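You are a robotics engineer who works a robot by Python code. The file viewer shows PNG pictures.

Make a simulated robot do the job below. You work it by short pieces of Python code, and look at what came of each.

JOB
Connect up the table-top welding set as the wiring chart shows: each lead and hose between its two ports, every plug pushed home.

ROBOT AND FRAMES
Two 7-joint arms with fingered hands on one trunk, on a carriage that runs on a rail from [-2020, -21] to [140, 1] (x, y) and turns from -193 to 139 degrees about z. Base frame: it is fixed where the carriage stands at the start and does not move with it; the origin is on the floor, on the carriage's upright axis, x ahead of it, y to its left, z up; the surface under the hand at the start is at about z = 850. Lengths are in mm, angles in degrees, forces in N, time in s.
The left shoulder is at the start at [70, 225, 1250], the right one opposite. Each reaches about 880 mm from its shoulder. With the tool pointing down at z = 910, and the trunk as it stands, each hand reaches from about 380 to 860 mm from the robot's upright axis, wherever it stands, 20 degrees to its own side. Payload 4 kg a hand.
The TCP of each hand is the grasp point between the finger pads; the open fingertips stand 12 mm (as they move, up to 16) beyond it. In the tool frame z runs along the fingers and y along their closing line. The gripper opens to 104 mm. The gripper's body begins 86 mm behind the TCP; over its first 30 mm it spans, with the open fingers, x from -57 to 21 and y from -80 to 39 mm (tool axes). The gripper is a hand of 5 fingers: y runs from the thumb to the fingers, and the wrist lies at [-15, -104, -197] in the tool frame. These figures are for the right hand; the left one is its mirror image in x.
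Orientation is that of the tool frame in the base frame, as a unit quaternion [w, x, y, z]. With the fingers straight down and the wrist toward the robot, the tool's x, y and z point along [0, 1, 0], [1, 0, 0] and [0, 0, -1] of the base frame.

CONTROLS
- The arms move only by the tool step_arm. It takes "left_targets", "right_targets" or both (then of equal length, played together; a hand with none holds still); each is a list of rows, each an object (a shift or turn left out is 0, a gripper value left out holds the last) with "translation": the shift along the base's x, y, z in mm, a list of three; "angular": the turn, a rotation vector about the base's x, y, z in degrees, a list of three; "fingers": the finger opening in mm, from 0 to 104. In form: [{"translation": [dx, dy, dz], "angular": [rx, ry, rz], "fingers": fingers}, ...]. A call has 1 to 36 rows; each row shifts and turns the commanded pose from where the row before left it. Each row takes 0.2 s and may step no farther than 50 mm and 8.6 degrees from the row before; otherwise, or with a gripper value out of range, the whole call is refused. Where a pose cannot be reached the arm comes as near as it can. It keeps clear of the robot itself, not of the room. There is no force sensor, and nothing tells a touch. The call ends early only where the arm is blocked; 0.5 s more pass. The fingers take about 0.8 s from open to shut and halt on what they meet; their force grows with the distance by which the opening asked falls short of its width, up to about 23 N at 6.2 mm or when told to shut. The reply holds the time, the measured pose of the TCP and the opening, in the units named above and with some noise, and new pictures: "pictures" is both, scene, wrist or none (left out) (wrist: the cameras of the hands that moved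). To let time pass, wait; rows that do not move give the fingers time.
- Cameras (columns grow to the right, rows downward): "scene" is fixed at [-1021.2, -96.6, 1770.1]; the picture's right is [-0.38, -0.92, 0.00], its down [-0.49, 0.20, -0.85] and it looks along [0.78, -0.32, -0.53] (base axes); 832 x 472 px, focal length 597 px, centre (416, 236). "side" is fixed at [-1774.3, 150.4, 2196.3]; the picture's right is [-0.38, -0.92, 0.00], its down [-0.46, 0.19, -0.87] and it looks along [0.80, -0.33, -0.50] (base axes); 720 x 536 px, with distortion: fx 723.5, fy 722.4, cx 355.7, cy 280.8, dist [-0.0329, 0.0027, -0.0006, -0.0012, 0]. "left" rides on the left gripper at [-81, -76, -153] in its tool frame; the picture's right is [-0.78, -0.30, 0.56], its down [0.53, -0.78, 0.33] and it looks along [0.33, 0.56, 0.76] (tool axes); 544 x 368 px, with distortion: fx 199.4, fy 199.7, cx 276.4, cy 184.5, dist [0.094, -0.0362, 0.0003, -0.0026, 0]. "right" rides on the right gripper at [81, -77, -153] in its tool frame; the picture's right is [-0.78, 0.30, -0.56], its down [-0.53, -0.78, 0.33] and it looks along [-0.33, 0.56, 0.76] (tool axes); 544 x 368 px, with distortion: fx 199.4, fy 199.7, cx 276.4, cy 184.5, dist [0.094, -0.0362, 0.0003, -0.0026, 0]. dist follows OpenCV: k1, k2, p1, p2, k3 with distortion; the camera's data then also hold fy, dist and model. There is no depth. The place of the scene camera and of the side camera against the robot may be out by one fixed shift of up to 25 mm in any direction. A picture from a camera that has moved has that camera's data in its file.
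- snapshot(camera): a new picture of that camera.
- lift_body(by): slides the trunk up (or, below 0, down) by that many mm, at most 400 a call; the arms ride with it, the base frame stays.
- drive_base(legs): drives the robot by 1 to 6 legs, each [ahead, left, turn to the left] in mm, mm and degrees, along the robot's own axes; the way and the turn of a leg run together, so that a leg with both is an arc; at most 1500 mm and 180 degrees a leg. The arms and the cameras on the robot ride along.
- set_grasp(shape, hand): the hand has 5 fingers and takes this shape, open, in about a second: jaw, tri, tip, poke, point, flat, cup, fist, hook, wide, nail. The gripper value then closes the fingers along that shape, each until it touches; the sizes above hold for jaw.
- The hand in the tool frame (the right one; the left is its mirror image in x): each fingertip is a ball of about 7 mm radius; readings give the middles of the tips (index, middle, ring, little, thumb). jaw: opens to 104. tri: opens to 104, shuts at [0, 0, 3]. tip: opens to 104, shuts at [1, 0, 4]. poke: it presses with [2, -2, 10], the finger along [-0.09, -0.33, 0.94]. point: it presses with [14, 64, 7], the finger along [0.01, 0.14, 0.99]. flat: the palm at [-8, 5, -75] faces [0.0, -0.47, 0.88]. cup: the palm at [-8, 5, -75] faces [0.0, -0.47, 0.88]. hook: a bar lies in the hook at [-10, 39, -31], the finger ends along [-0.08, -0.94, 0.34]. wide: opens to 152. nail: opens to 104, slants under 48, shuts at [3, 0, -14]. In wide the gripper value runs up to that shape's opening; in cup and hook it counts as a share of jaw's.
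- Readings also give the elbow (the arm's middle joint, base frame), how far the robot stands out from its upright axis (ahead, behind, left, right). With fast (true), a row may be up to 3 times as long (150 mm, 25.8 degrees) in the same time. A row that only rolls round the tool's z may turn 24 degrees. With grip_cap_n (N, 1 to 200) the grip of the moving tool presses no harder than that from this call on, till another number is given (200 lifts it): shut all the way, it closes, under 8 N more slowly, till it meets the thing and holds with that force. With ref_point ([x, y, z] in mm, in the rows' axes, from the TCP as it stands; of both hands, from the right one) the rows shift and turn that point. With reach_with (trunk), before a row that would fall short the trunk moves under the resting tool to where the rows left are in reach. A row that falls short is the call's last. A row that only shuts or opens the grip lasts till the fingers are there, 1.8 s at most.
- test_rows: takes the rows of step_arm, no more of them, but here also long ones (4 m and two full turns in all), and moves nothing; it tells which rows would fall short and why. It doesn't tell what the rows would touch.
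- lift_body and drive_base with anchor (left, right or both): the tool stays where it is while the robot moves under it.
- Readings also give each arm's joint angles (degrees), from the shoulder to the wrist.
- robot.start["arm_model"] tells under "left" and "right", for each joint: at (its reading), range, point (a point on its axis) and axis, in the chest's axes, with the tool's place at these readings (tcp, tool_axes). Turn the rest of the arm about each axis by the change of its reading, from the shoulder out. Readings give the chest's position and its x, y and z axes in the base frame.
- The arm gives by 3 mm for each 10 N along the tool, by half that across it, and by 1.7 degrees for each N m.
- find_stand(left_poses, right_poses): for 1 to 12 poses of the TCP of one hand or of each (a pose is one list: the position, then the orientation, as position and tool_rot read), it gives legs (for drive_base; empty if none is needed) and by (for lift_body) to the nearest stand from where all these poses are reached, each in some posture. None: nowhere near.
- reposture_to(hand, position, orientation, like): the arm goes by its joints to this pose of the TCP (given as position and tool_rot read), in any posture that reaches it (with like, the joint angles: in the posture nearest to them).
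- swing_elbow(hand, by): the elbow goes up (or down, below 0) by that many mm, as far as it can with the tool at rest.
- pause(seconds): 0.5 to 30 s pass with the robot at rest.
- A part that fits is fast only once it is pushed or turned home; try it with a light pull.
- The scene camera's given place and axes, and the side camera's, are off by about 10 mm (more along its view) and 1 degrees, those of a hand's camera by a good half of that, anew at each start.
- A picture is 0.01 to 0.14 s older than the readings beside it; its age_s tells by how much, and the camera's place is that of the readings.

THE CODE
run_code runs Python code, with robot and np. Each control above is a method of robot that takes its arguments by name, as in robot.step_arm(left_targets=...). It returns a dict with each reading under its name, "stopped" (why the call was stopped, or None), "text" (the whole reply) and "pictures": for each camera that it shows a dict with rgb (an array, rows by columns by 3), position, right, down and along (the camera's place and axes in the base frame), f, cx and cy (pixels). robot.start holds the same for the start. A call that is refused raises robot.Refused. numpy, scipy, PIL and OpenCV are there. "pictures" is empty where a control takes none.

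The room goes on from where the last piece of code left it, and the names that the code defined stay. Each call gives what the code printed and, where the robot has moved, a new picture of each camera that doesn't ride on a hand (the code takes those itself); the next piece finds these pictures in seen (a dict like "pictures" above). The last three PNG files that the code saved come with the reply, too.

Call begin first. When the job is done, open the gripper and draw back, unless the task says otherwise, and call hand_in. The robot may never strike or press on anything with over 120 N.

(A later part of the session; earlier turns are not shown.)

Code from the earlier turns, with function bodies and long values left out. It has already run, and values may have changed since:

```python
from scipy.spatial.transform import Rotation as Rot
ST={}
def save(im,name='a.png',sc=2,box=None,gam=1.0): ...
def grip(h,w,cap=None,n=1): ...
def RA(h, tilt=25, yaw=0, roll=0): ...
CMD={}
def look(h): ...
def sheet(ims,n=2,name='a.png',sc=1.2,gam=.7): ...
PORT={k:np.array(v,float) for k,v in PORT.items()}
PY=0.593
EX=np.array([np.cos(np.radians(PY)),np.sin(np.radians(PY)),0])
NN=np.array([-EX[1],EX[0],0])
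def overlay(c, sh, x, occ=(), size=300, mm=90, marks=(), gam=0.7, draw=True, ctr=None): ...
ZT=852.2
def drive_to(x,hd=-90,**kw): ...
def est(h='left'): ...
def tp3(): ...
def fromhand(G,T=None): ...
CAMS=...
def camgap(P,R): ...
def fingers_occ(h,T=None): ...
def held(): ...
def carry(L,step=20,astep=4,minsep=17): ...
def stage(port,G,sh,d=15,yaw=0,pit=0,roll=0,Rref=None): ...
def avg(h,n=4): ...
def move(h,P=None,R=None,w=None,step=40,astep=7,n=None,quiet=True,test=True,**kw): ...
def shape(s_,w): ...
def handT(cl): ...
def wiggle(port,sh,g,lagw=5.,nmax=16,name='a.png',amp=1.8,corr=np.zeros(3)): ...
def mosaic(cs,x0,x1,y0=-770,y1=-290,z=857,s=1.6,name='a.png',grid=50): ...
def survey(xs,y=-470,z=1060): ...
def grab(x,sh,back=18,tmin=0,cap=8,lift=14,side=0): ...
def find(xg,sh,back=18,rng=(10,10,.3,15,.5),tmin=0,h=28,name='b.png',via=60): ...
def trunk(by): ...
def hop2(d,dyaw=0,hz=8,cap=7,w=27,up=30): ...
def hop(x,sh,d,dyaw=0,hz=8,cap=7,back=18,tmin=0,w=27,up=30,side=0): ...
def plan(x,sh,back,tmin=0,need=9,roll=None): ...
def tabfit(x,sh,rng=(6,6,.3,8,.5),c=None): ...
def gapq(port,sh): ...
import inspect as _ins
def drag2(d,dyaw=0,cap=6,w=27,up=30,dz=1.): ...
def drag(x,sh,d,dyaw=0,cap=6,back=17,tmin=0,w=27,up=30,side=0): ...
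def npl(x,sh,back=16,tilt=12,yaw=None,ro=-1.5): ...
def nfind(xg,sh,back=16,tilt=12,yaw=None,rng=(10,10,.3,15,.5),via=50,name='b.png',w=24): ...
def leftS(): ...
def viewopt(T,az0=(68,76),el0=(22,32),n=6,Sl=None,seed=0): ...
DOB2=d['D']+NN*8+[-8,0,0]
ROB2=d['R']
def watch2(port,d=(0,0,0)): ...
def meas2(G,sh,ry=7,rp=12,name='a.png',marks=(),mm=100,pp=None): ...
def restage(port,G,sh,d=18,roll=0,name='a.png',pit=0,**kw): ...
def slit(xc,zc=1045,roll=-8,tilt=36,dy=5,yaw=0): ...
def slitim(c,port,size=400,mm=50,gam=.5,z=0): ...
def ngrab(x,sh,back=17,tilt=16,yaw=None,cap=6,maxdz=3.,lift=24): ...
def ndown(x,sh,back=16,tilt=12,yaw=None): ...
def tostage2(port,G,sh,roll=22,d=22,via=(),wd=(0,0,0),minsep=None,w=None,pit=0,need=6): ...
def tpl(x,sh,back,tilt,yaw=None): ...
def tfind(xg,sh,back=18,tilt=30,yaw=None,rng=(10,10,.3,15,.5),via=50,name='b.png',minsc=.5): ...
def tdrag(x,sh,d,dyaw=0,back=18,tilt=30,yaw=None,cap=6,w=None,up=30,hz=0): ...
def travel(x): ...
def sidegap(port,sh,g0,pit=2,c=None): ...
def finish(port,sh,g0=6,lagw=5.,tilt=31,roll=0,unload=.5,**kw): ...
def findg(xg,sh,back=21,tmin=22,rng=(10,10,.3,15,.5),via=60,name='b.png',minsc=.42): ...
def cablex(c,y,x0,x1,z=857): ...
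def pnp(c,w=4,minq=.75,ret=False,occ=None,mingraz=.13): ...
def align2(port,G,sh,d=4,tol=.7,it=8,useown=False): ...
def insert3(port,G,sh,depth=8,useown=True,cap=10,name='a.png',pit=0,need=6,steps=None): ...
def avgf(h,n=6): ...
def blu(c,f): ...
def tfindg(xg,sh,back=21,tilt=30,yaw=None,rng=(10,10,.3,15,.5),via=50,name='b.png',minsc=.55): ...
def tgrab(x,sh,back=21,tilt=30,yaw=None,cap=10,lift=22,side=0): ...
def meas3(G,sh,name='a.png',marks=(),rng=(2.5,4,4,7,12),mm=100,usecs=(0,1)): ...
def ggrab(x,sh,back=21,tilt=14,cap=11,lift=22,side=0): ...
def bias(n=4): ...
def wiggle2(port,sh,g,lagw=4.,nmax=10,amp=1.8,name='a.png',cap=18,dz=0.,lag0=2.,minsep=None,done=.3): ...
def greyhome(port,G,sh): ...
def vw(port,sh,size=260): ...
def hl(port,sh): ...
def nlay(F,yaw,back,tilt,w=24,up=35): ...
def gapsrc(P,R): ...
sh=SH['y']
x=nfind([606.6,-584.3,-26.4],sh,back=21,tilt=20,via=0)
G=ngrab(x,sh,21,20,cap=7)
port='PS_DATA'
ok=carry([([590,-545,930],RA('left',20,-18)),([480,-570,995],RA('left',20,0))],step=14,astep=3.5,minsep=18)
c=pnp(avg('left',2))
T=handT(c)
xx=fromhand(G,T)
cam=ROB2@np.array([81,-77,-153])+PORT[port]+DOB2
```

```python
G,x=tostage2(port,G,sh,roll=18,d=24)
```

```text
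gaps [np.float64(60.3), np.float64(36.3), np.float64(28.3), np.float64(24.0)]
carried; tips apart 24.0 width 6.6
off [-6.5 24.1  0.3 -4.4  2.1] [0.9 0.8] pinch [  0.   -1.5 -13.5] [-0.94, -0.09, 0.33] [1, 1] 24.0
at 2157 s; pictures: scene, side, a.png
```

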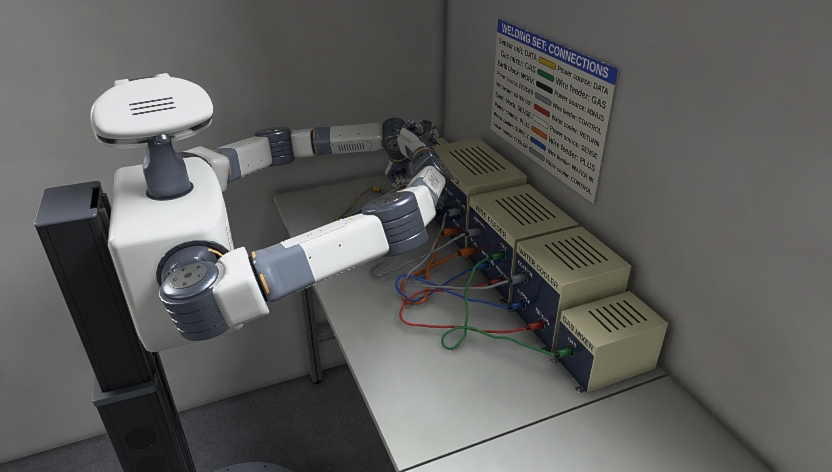

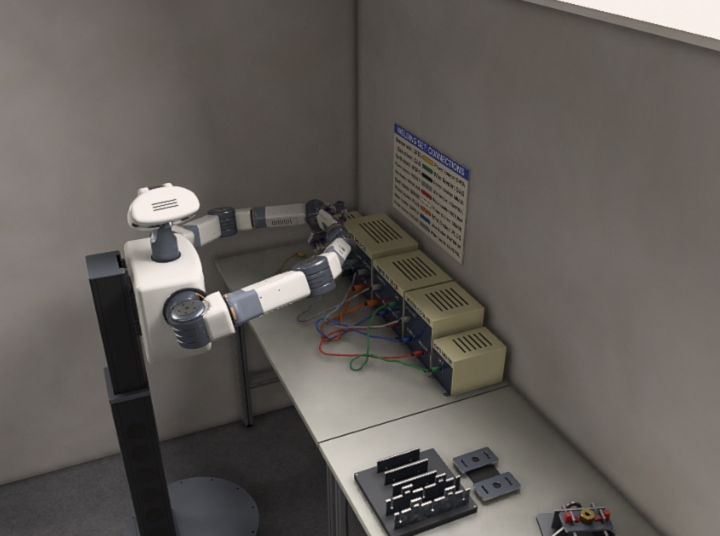

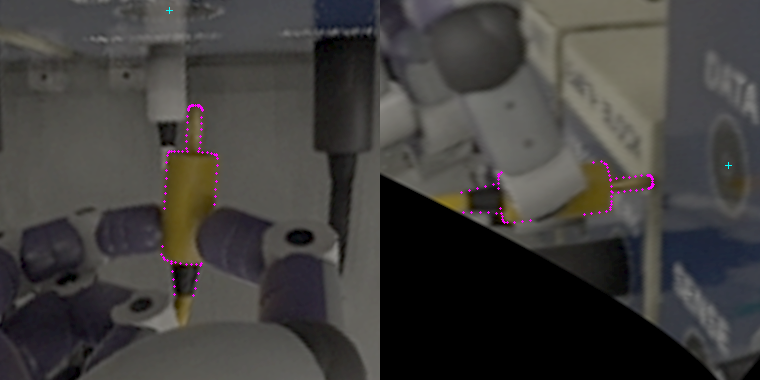

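```python
G,x=restage(port,G,sh,d=14,roll=18,name='b.png')
r=insert3(port,G,sh,depth=7.5,useown=False,cap=11)
print(r, sidegap(port,sh,sh[3]-r[0])[0])
```

```text
gaps [np.float64(46.1), np.float64(32.1), np.float64(23.1)] tilt 19.2
off [-0.5 14.6 -0.3 -0.5 -0.2] [0.9 0.9] pinch [  0.   -1.8 -13.8] [-0.94, -0.1, 0.33] [None, 1] 24.0
 off [ 0.3  8.7 -0.3  0.  -0.4] by readings [0.4 9.4 0. ] [0.9] [None, 1] 24.0
 off [ 0.2  3.   0.1  0.  -0.3] by readings [0.2 4.5 0.9] [0.9] [None, 1] 24.0
  in 0.8 lag 0.2 apart 24.0;  in 4.0 lag 0.0 apart 24.0;  in 6.1 lag 0.4 apart 23.1;  in 7.7 lag 1.3 apart 22.1;
(np.float64(7.6779503947656105), np.float64(1.3220496052343886)) 6.922049605234396
at 2163 s; pictures: scene, side, b.png, a.png
```

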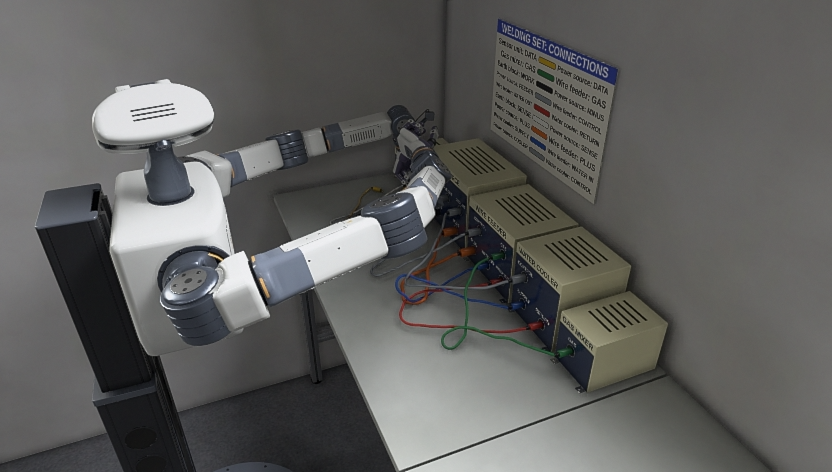

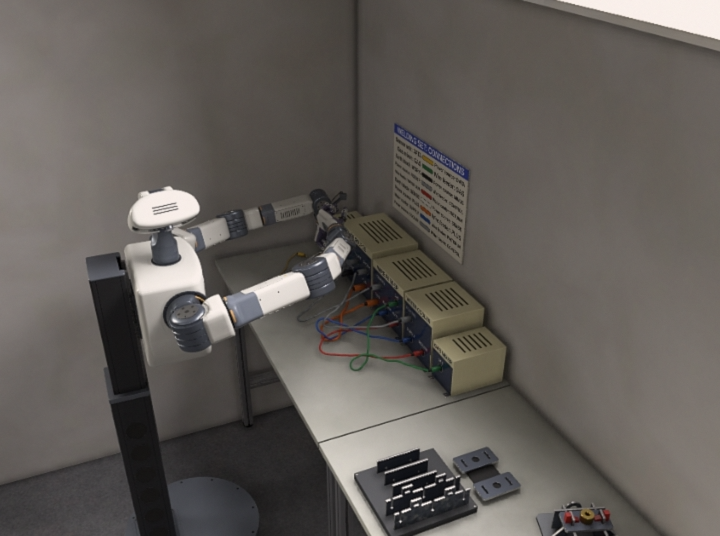

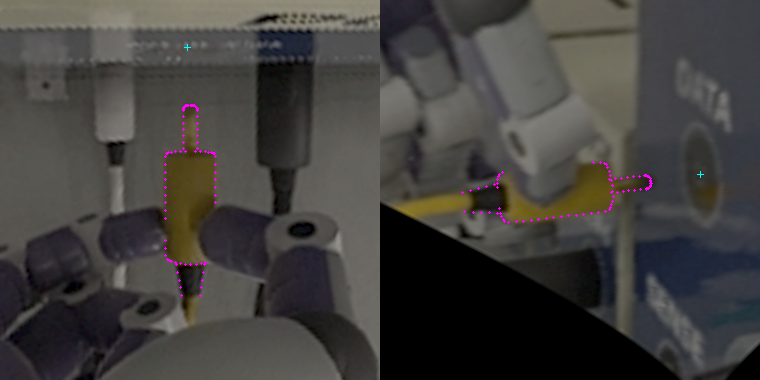

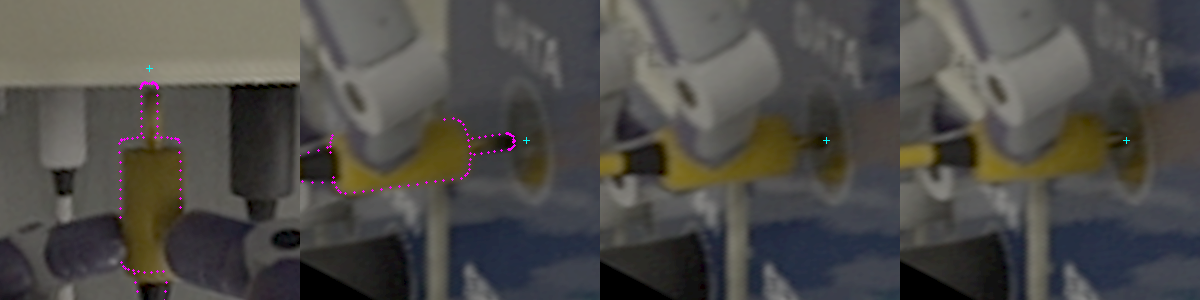

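```python
grip('left',0,cap=14);t=[]
c0=CMD['left'][0].copy();p0=est()
for s_,wx,wz in [(1.2,.8,.6),(2.2,-1,-.6),(3,0,0)]:
    move('left',c0-NN*s_+EX*wx+[0,0,wz],test=False,step=3);g,xx,c,s=sidegap(port,sh,5,pit=0)
    print(round((p0-est())@NN,1),round(g,1),xx[4],round(held(),1),round(s,2));t.append(overlay(c,sh,xx,(),300,66,[PORT[port]],draw=False,ctr=PORT[port]+NN*18,gam=.5))
    if held()<20.5: break
sheet(t,3,'a.png',1,gam=1)
```

```text
0.1 7.0 -3.0 22.1 0.81
1.4 5.8 -1.5 22.1 0.8
1.7 5.5 -1.5 22.1 0.8
at 2165 s; pictures: scene, side, a.png
```

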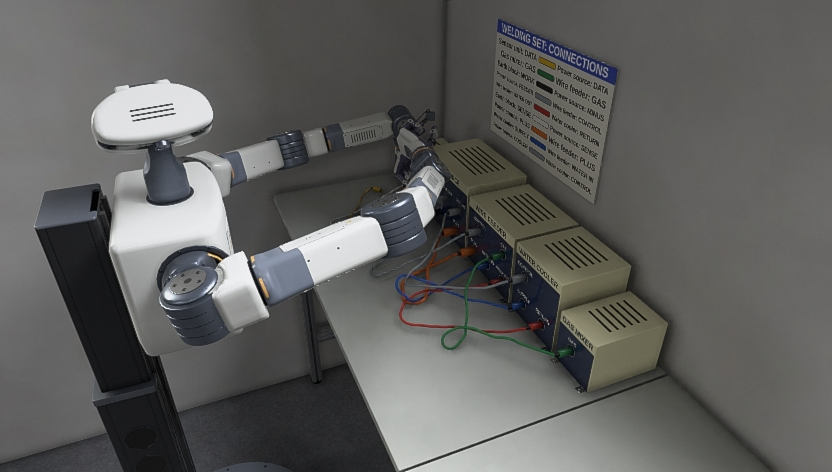

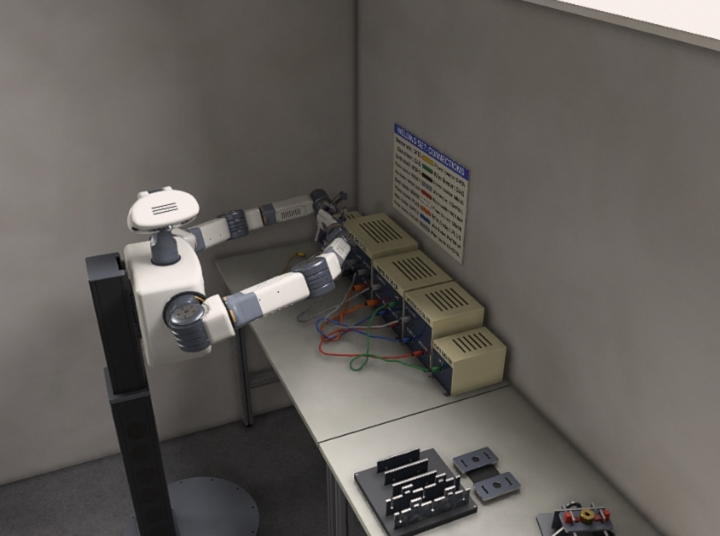

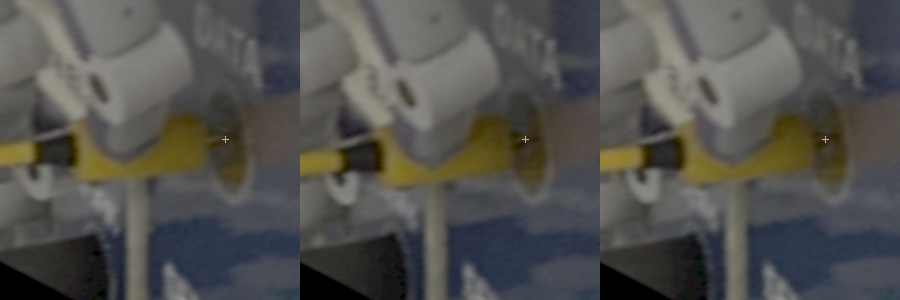

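```python
t=[];g=5.5
for s_,wx,wz in [(4,1,.6),(5,-1,-.6),(5.8,.8,-.6),(6.3,0,0)]:
    move('left',c0-NN*s_+EX*wx+[0,0,wz],test=False,step=3);g,xx,c,s=sidegap(port,sh,g,pit=0);adv=(p0-est())@NN
    print(round(adv,1),'lag',round(s_-adv,1),round(g,1),xx[4],round(held(),1),round(s,2));t.append(overlay(c,sh,xx,(),300,66,[PORT[port]],draw=False,ctr=PORT[port]+NN*18,gam=.5))
    if held()<20.5 or abs(xx[4])>5: break
sheet(t,4,'a.png',1,gam=1)
```

```text
3.1 lag 0.9 5.4 -3.0 22.8 0.8
3.0 lag 2.0 5.0 -1.5 22.8 0.8
3.6 lag 2.2 4.9 -1.5 23.6 0.8
3.1 lag 3.2 4.5 -1.5 23.6 0.79
at 2167 s; pictures: scene, side, a.png
```

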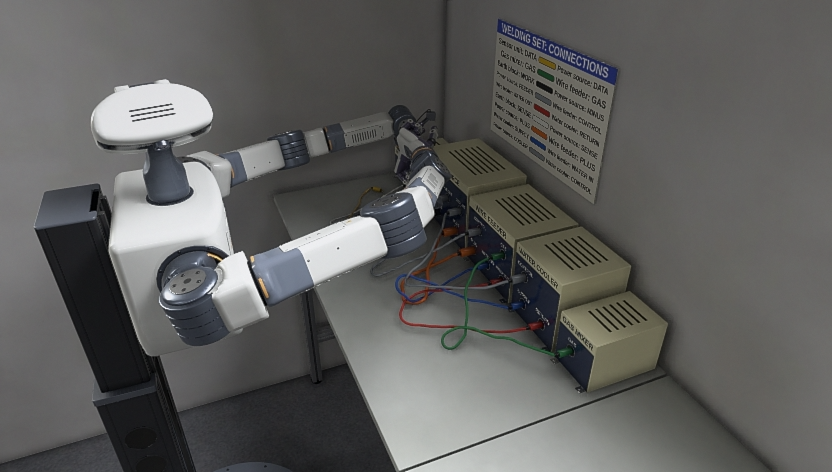

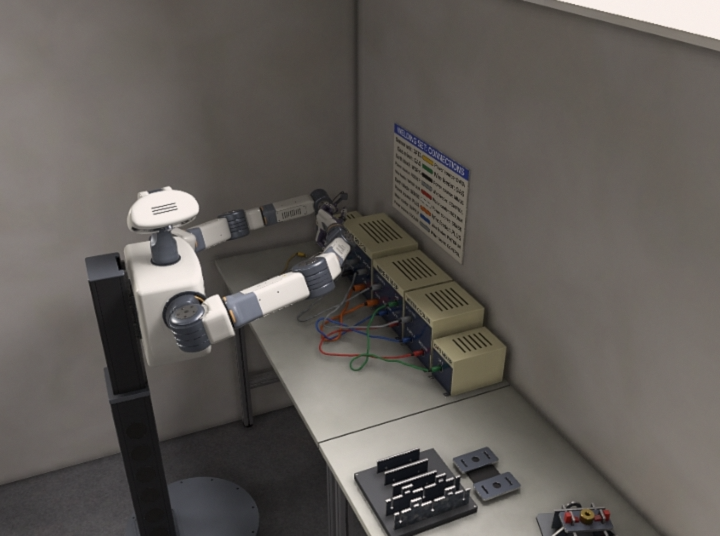

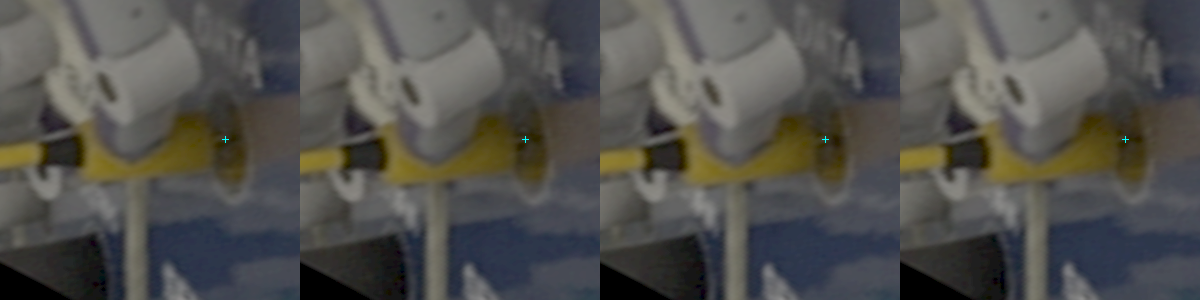

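```python
x=finish(port,sh,g0=4.5,roll=4,nmax=12,amp=1.9,pz=2.0,unload=2.)
```

```text
PS_DATA gap 3.9 off [-0.2  3.9  0.2] [ 1.6 -0. ] [0.8 0.8]
gap,lag [(5.5, 2.6), (5.0, 3.9), (4.7, 4.4), (4.0, 5.2), (2.5, 3.9), (1.5, 4.3), (1.2, 4.0), (0.0, 4.2), (-0.3, 4.6), (1.0, 5.3)] apart 22.0
seated True
PS_DATA gap -2.0 off [-0.4 -2.   0.5] [0.3 0.2] [0.9 0.9]
at 2193 s; pictures: scene, side, b.png, a.png
```

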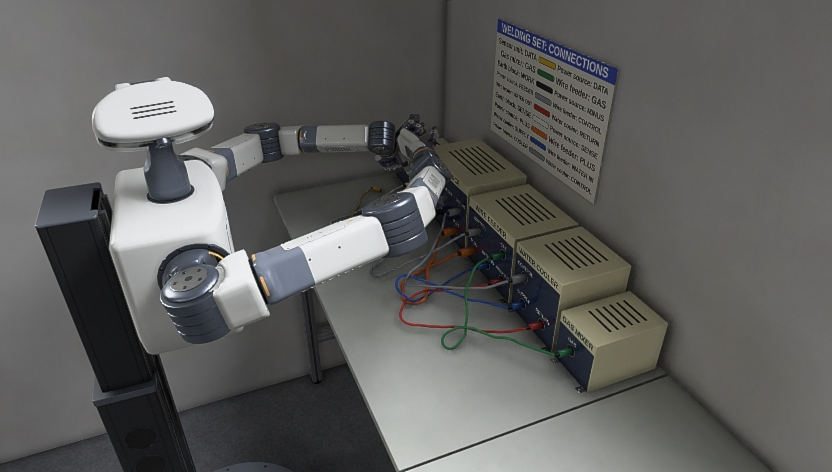

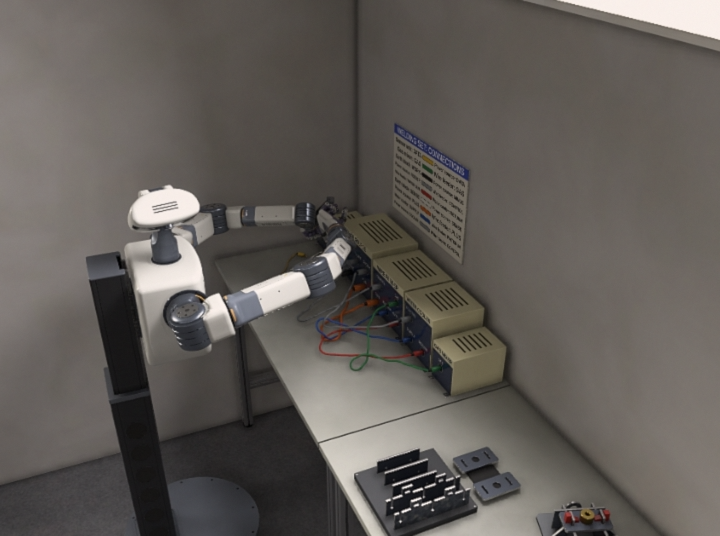

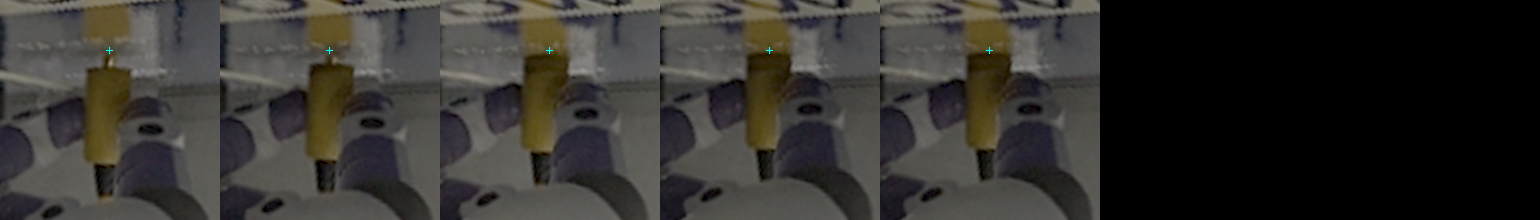

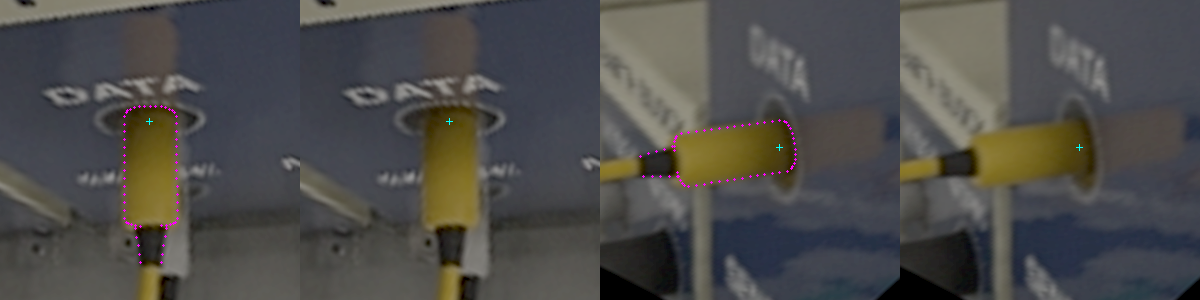

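```python
travel(60)
cs=survey([540,650],y=-470,z=1070);print(ST['left_elbow'])
mosaic(cs,330,780,s=2.0)
```

```text
drive None [57.5, -0.4, -91.1] [ 485.  -566.1 1082.7] [ 114.  -559.2 1199.3]
[622.2, -90.4, 1195.9]
at 2204 s; pictures: scene, side, a.png
```

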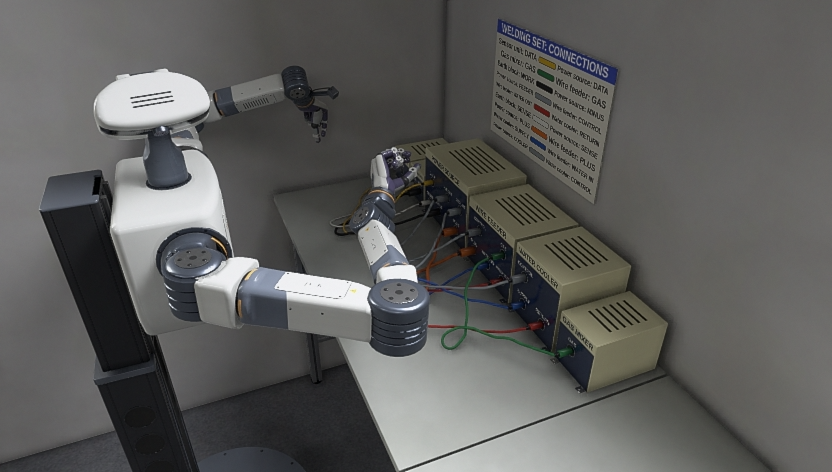

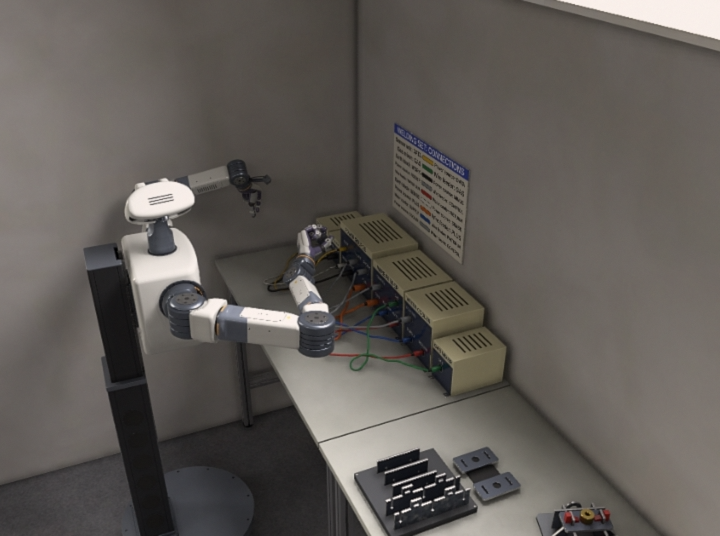

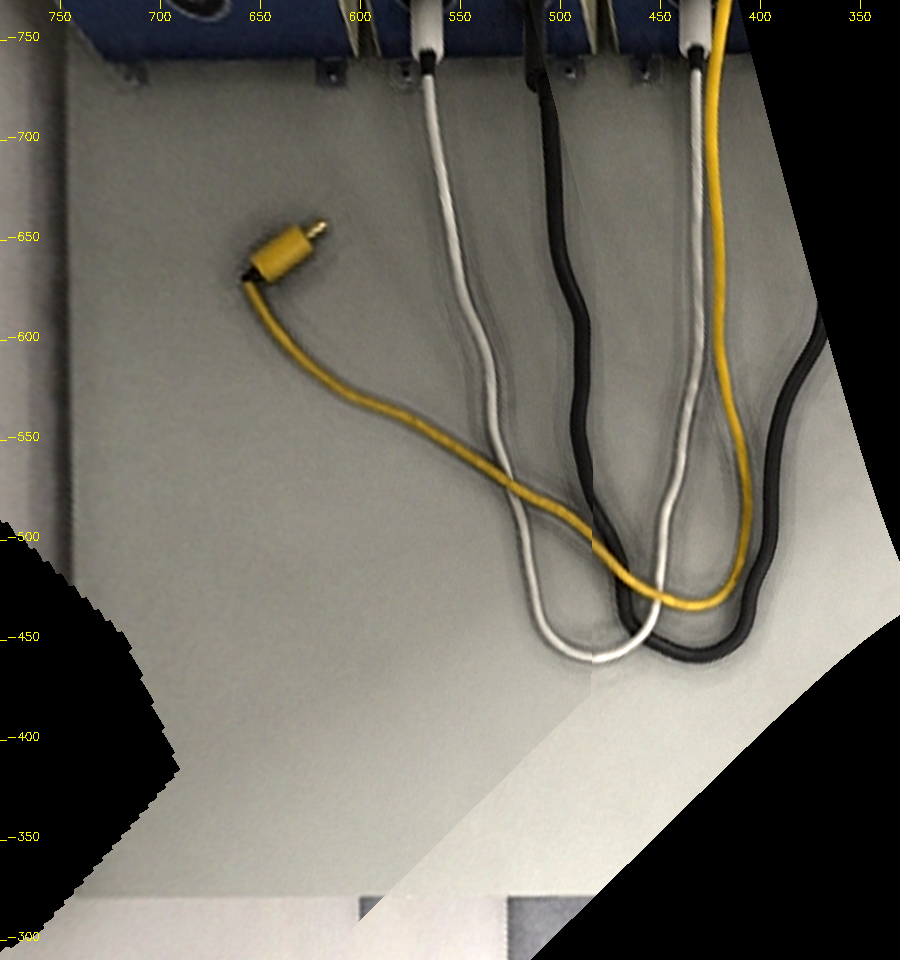

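```python
port='SU_DATA';print(PORT[port])
move('left',[620,-570,990],RA('left',20,-25),step=30)
shape('nail',24)
drive_to(100)
print(ST['left_elbow'])
def tst(h,L):
    p,R=CMD[h];rows=[]
    for P,R2 in L:
        rows.append(dict(translation=(np.array(P)-p).tolist(),angular=np.degrees(Rot.from_matrix(R2@R.T).as_rotvec()).tolist()));p,R=np.array(P),R2
    return robot.test_rows(**{h+'_targets':rows})['text'][:400]
xg=np.array([627,-652,ZT+6.6,-55,0.]);P,R=npl(xg,sh,21,20);print(P,camgap(P,R),tst('left',[(P+[0,0,50],R),(P,R)]))
for ro in(18,10,0):
    P,R=stage(port,G,sh,-11,roll=ro,Rref=RA('left',20,0));print(ro,P,camgap(P,R),tst('left',[(P+[0,50,10],R),(P,R)]))
R=RA('left',31,PY,4);P=PORT[port]+NN*14-R@np.array([0,-1,2]);print(tst('left',[(P+[0,50,10],R),(P,R)]))
print(tst('right',[(PORT[port]+DOB2,ROB2)]))
```

```text
[ 667.1 -742.8  896.1]
drive None [103.6, 2.9, -91.2] [ 667.9 -569.   988.2] [ 162.5 -557.7 1199.4]
[663.6, -134.7, 1177.6]
[ 643.  -641.9  845.2] 70.08887230093035 every row is in reach
left fingertips at the last pose, as now bent (base frame): [[652.0, -656.0, 860.0], [657.0, -624.0, 887.0], [670.0, -611.0, 889.0], [679.0, -604.0, 891.0], [631.0, -624.0, 860.0]]
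18 [ 665.  -721.6  883.1] 22.294070195253937 every row is in reach
left fingertips at the last pose, as now bent (base frame): [[684.0, -718.0, 891.0], [669.0, -699.0, 925.0], [665.0, -681.0, 929.0], [663.0, -669.0, 931.0], [647.0, -721.0, 904.0]]
10 [ 666.8 -721.6  882.9] 22.15949392692994 every row is in reach
left fingertips at the last pose, as now bent (base frame): [[685.0, -718.0, 894.0], [665.0, -699.0, 925.0], [660.0, -681.0, 928.0], [658.0, -669.0, 931.0], [646.0, -721.0, 902.0]]
0 [ 669.1 -721.6  883.1] 22.268635872148025 every row is in reach
left fingertips at the last pose, as now bent (base frame): [[685.0, -718.0, 898.0], [660.0, -699.0, 925.0], [655.0, -681.0, 927.0], [652.0, -669.0, 929.0], [646.0, -721.0, 898.0]]
every row is in reach
left fingertips at the last pose, as now bent (base frame): [[685.0, -723.0, 910.0], [663.0, -696.0, 934.0], [660.0, -679.0, 933.0], [659.0, -666.0, 933.0], [646.0, -722.0, 913.0]]
right hand would fall short: row 1 (row 1: the arm would meet the robot's body; short by 41.0 mm and 3.0 degrees; no clear posture reaches the last pose from here; with reach_with the robot looks for a place from which the rows are in reach)
right fingertips at the last pose, as now bent (base frame): [[526.0, -653.0, 1124.0], [525.0, -649.0, 1142.0], [467.0, -617.0, 1146.0], [461.0, -610.0, 1156.
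at 2210 s; pictures: scene, side
```

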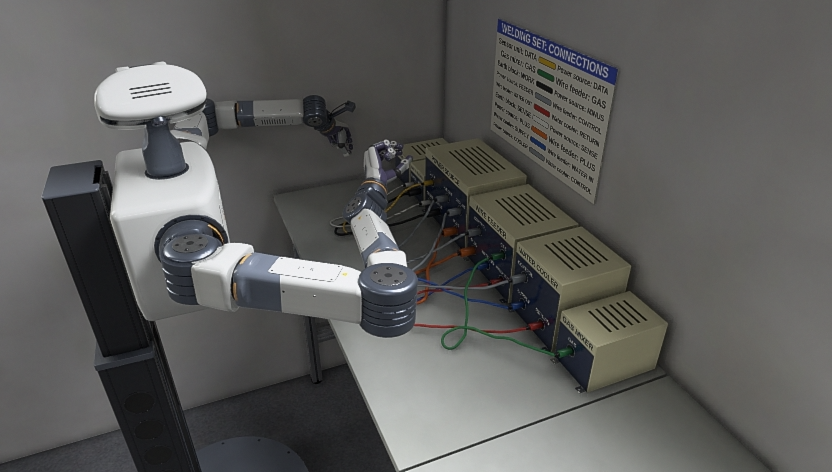

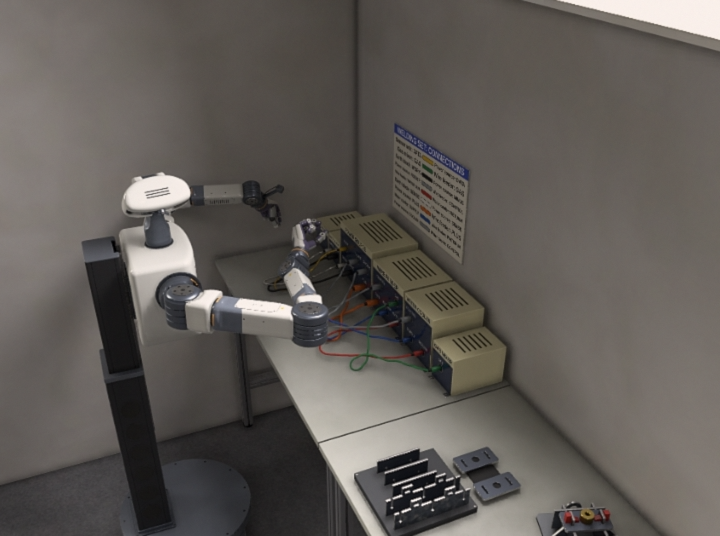

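```python
move('left',[635,-625,930],RA('left',20,-45),step=20,astep=5);print(ST['left_elbow'],ST['left_joint angles'])
c=pnp(avg('left',2));x,c,s=tabfit(np.array([627,-652,ZT+6.6,-55,0.]),sh,(10,10,.3,15,.5),c);print(x,s)
x=nfind([x[0],x[1],x[3]],sh,back=21,tilt=19,via=0,rng=(4,4,.3,6,.5));print(ST['left_elbow'],ST['left_joint angles'])
save(look('left')['rgb'],'a.png',2)
```

```text
[647.3, -177.8, 1150.5] [64.7, 75.1, -72.1, 83.9, 58.3, -48.5, 72.3]
[ 627.8 -651.4  858.8  -52.6   -0. ] [0.8]
camgap 72.4
plug [ 628.3 -651.4  858.8  -52.4    0. ] [0.7] rings 3
[639.9, -197.9, 1129.2] [59.9, 70.3, -73.4, 73.7, 63.0, -36.9, 59.7]
at 2213 s; pictures: scene, side, b.png, a.png
```

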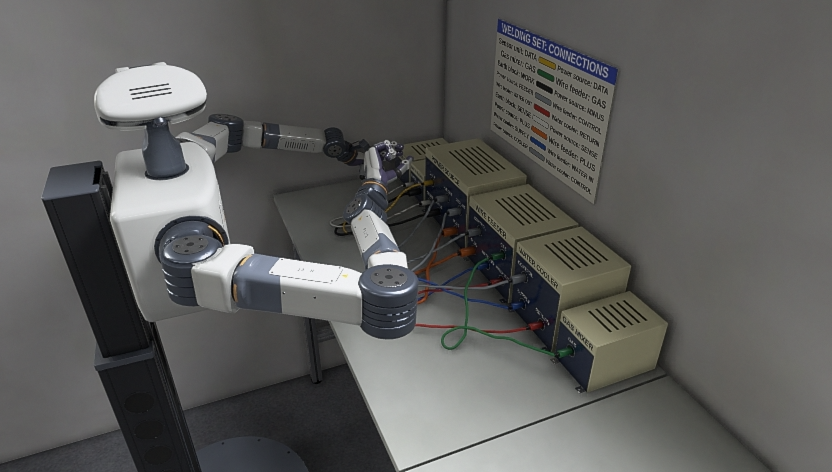

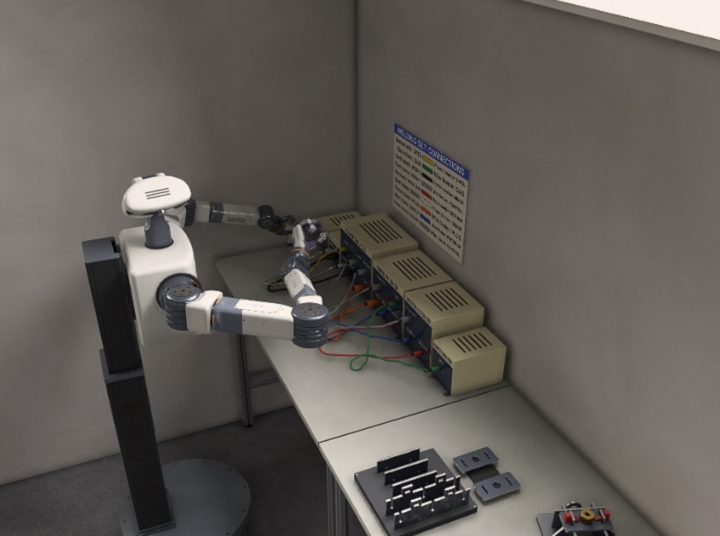

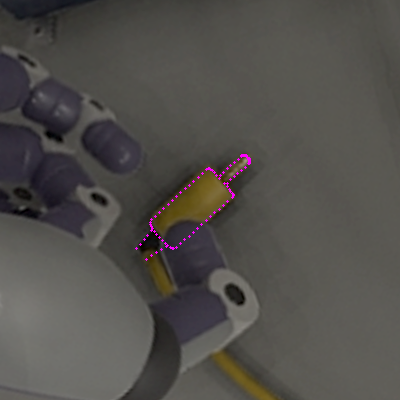

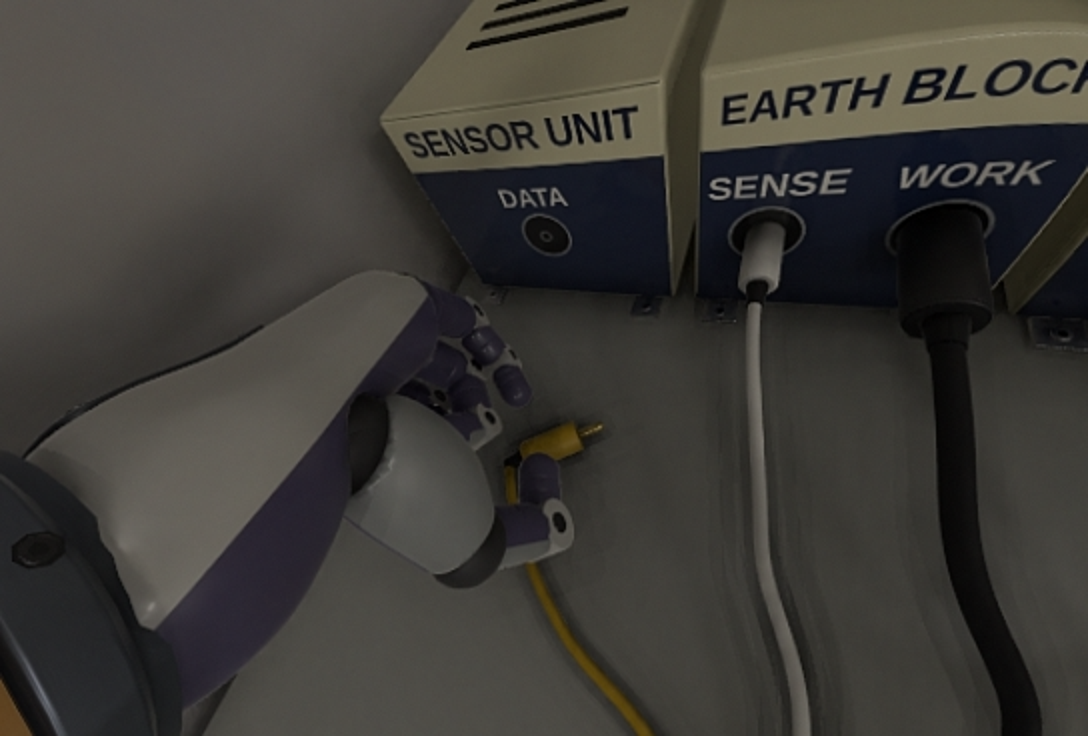

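```python
G=ngrab(x,sh,21,19,cap=7)
grip('left',0,cap=11);print(held(),G)
c=pnp(avg('left',2));T=handT(c);xx=fromhand(G,T);t=[overlay(c,sh,xx,fingers_occ('left',T),400,120)]
if held()>19:
    ok=carry([([640,-630,895],RA('left',19,-30)),([655,-635,900],RA('left',19,0))],step=14,astep=3.5,minsep=18)
    c=pnp(avg('left',2));T=handT(c);xx=fromhand(G,T);t.append(overlay(c,sh,xx,fingers_occ('left',T),400,120))
sheet(t,2,'a.png',1,gam=1);print(ST['left_elbow'],tst('right',[(PORT[port]+DOB2,ROB2)]))
```

```text
z 3.1 lag -0.4; z 0.8 lag -0.3; z -0.6 lag 0.9; z -1.8 lag 2.1;[[-4.1, 18.7, -14.2], [9.1, -4.2, -47.2], [-2.4, -19.3, -15.3]]
pinch [  0.   -0.7 -16.4] [-23.2  -0.5  -8.4] [0.7]
lifted [[-3.9, 11.1, -13.0], [9.3, -3.1, -54.9], [-2.7, -13.8, -15.4]] 24.9
24.3 (array([-22.9,  -1.3,  -7.9]), array([-0.9,  0. ,  0.3]))
carried; tips apart 25.3 width 8.2
[613.2, -246.3, 1124.0] right hand would fall short: row 1 (row 1: the arm would meet the robot's body; short by 41.0 mm and 3.0 degrees; no clear posture reaches the last pose from here; with reach_with the robot looks for a place from which the rows are in reach)
right fingertips at the last pose, as now bent (base frame): [[526.0, -653.0, 1124.0], [525.0, -649.0, 1142.0], [467.0, -617.0, 1146.0], [461.0, -610.0, 1156.
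at 2224 s; pictures: scene, side, a.png
```

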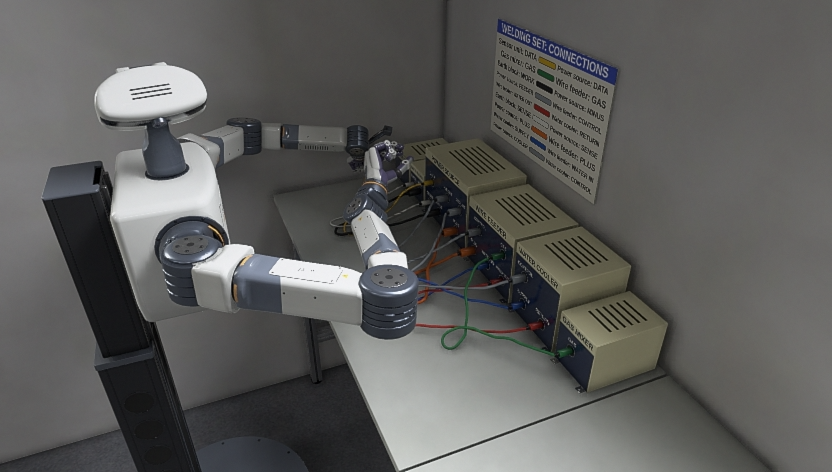

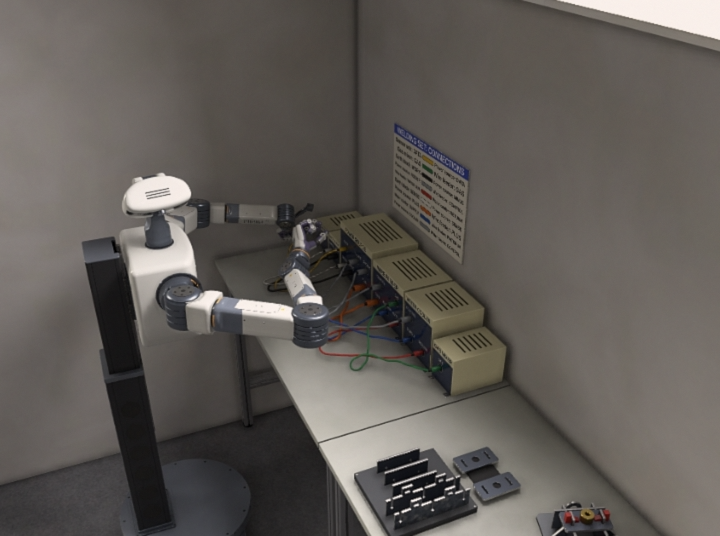

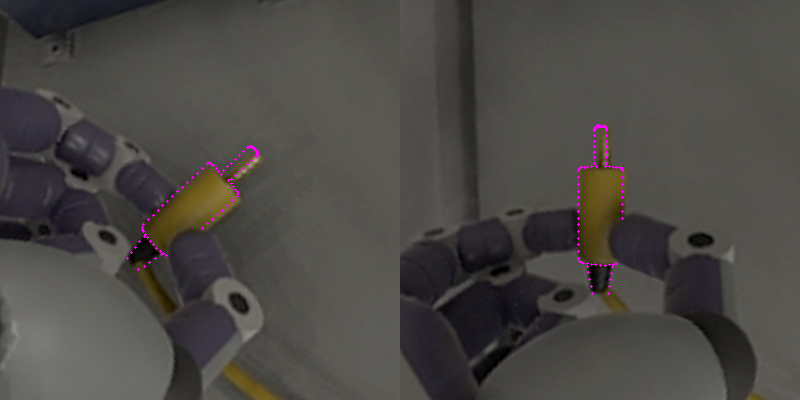

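```python
ok=carry([([615,-640,905],None)],step=14,minsep=18)
drive_to(137);print(ST['left_elbow'])
for d in[(0,0,0),(-15,0,0),(-30,0,0),(-30,-10,0)]: print(d,tst('right',[(PORT[port]+DOB2+d,ROB2)])[:130])
```

```text
carried; tips apart 25.3 width 8.2
drive None [137.7, 7.8, -91.1] [ 643.6 -642.4  907.2] [ 190.6 -558.3 1200. ]
[631.8, -259.8, 1116.0]
(0, 0, 0) right hand would fall short: row 1 (row 1: the arm would meet the robot's body; short by 16.0 mm and 1.0 degrees; no clear posture
(-15, 0, 0) right hand would fall short: row 1 (row 1: the arm would meet the robot's body; short by 3.0 mm and 0.0 degrees; the last pose is 
(-30, 0, 0) every row is in reach
right fingertips at the last pose, as now bent (base frame): [[500.0, -653.0, 1124.0], [499.0, -648.0, 1141.
(-30, -10, 0) every row is in reach
right fingertips at the last pose, as now bent (base frame): [[500.0, -663.0, 1124.0], [499.0, -658.0, 1141.
at 2226 s; pictures: scene, side
```

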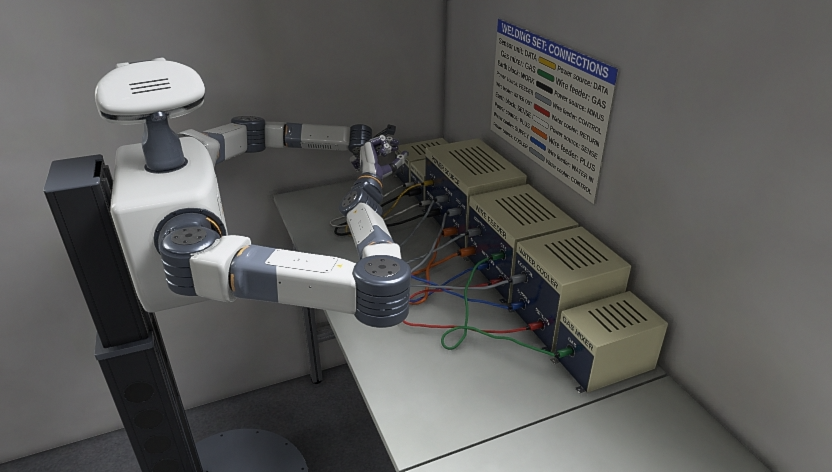

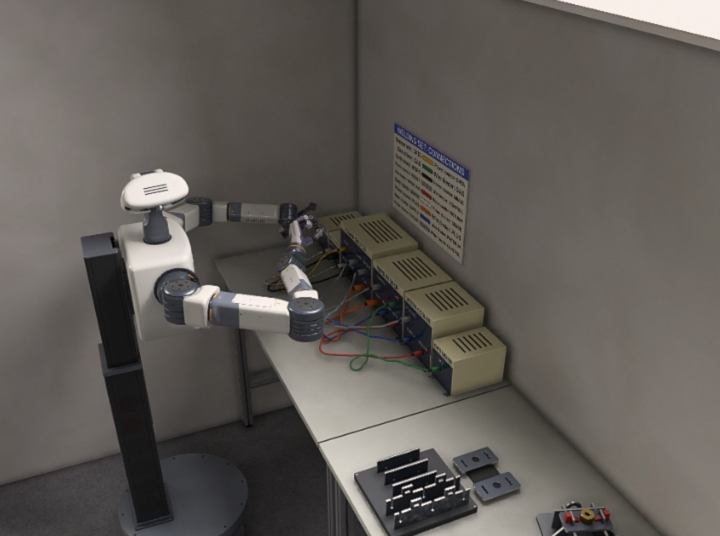

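```python
G,x=tostage2(port,G,sh,roll=12,d=22,wd=(-25,0,0));print(ST['left_elbow'])
```

```text
gaps [np.float64(57.2), np.float64(35.2), np.float64(27.2), np.float64(22.9)]
carried; tips apart 25.3 width 8.2
off [-3.4 21.9 -2.3 -4.1  0.2] [0.8 0.9] pinch [  0.   -0.3 -13.7] [-0.94, -0.06, 0.33] [None, 1] 25.9
[605.1, -291.3, 1108.7]
at 2232 s; pictures: scene, side, a.png
```

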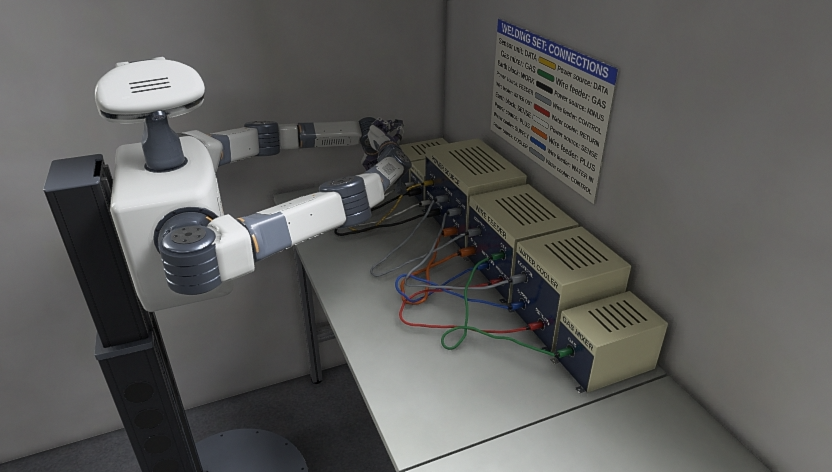

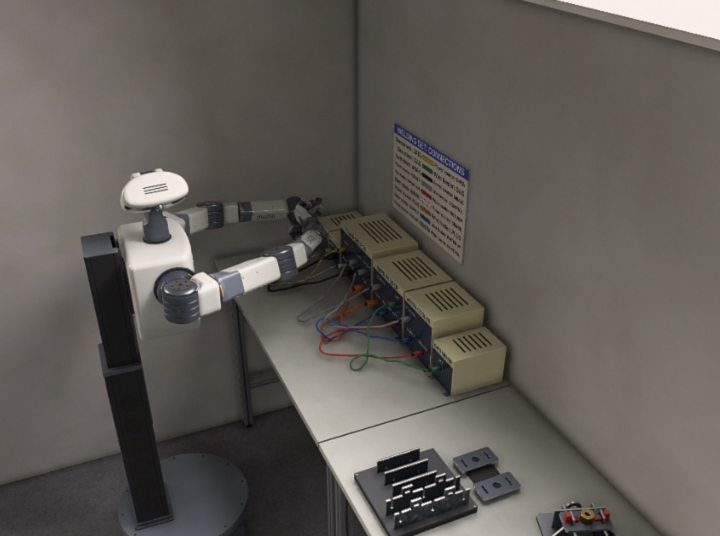

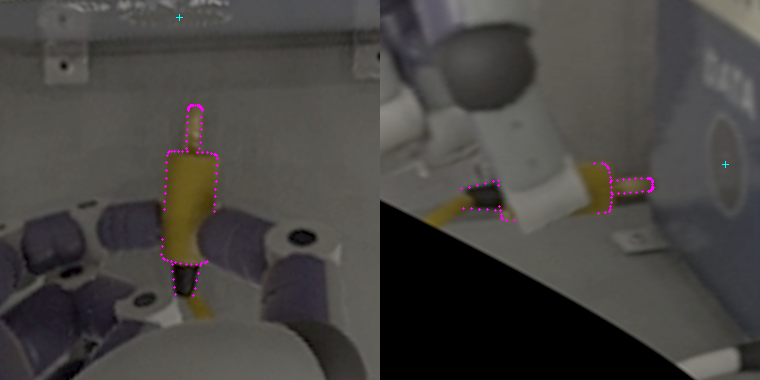

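```python
G,x=restage(port,G,sh,d=14,roll=0,name='b.png')
r=insert3(port,G,sh,depth=8.5,useown=False,cap=12)
print(r, sidegap(port,sh,sh[3]-r[0])[0])
```

```text
gaps [np.float64(47.8), np.float64(33.9), np.float64(24.9)] tilt 19.6
off [ 1.  13.6  1.3  0.  -0. ] [0.8 0.8] pinch [  0.   -0.7 -15.1] [-0.94, -0.06, 0.33] [None, 1] 25.9
 off [-0.6  8.9 -0.5 -0.   0.2] by readings [-0.5 10.  -1. ] [0.9] [None, 1] 25.9
 off [ 0.9  4.4 -1.1  0.1  1.1] by readings [ 0.8  4.1 -1.3] [0.9] [None, None] 24.9
 off [0.3 4.4 0.2 0.1 1.1] by readings [ 0.3  4.4 -0.4] [0.9] [None, None] 24.9
  in 0.5 lag 0.5 apart 24.9;  in 3.1 lag 0.9 apart 24.4;  in 4.8 lag 1.7 apart 23.2;  in 7.1 lag 1.9 apart 22.5;  in 7.6 lag 2.9 apart 22.5;  in 8.2 lag 2.3 apart 22.2;  in 8.4 lag 2.6 apart 22.7;
(np.float64(8.375853379649842), np.float64(2.6241466203501584)) 7.69999999999997
at 2240 s; pictures: scene, side, b.png, a.png
```

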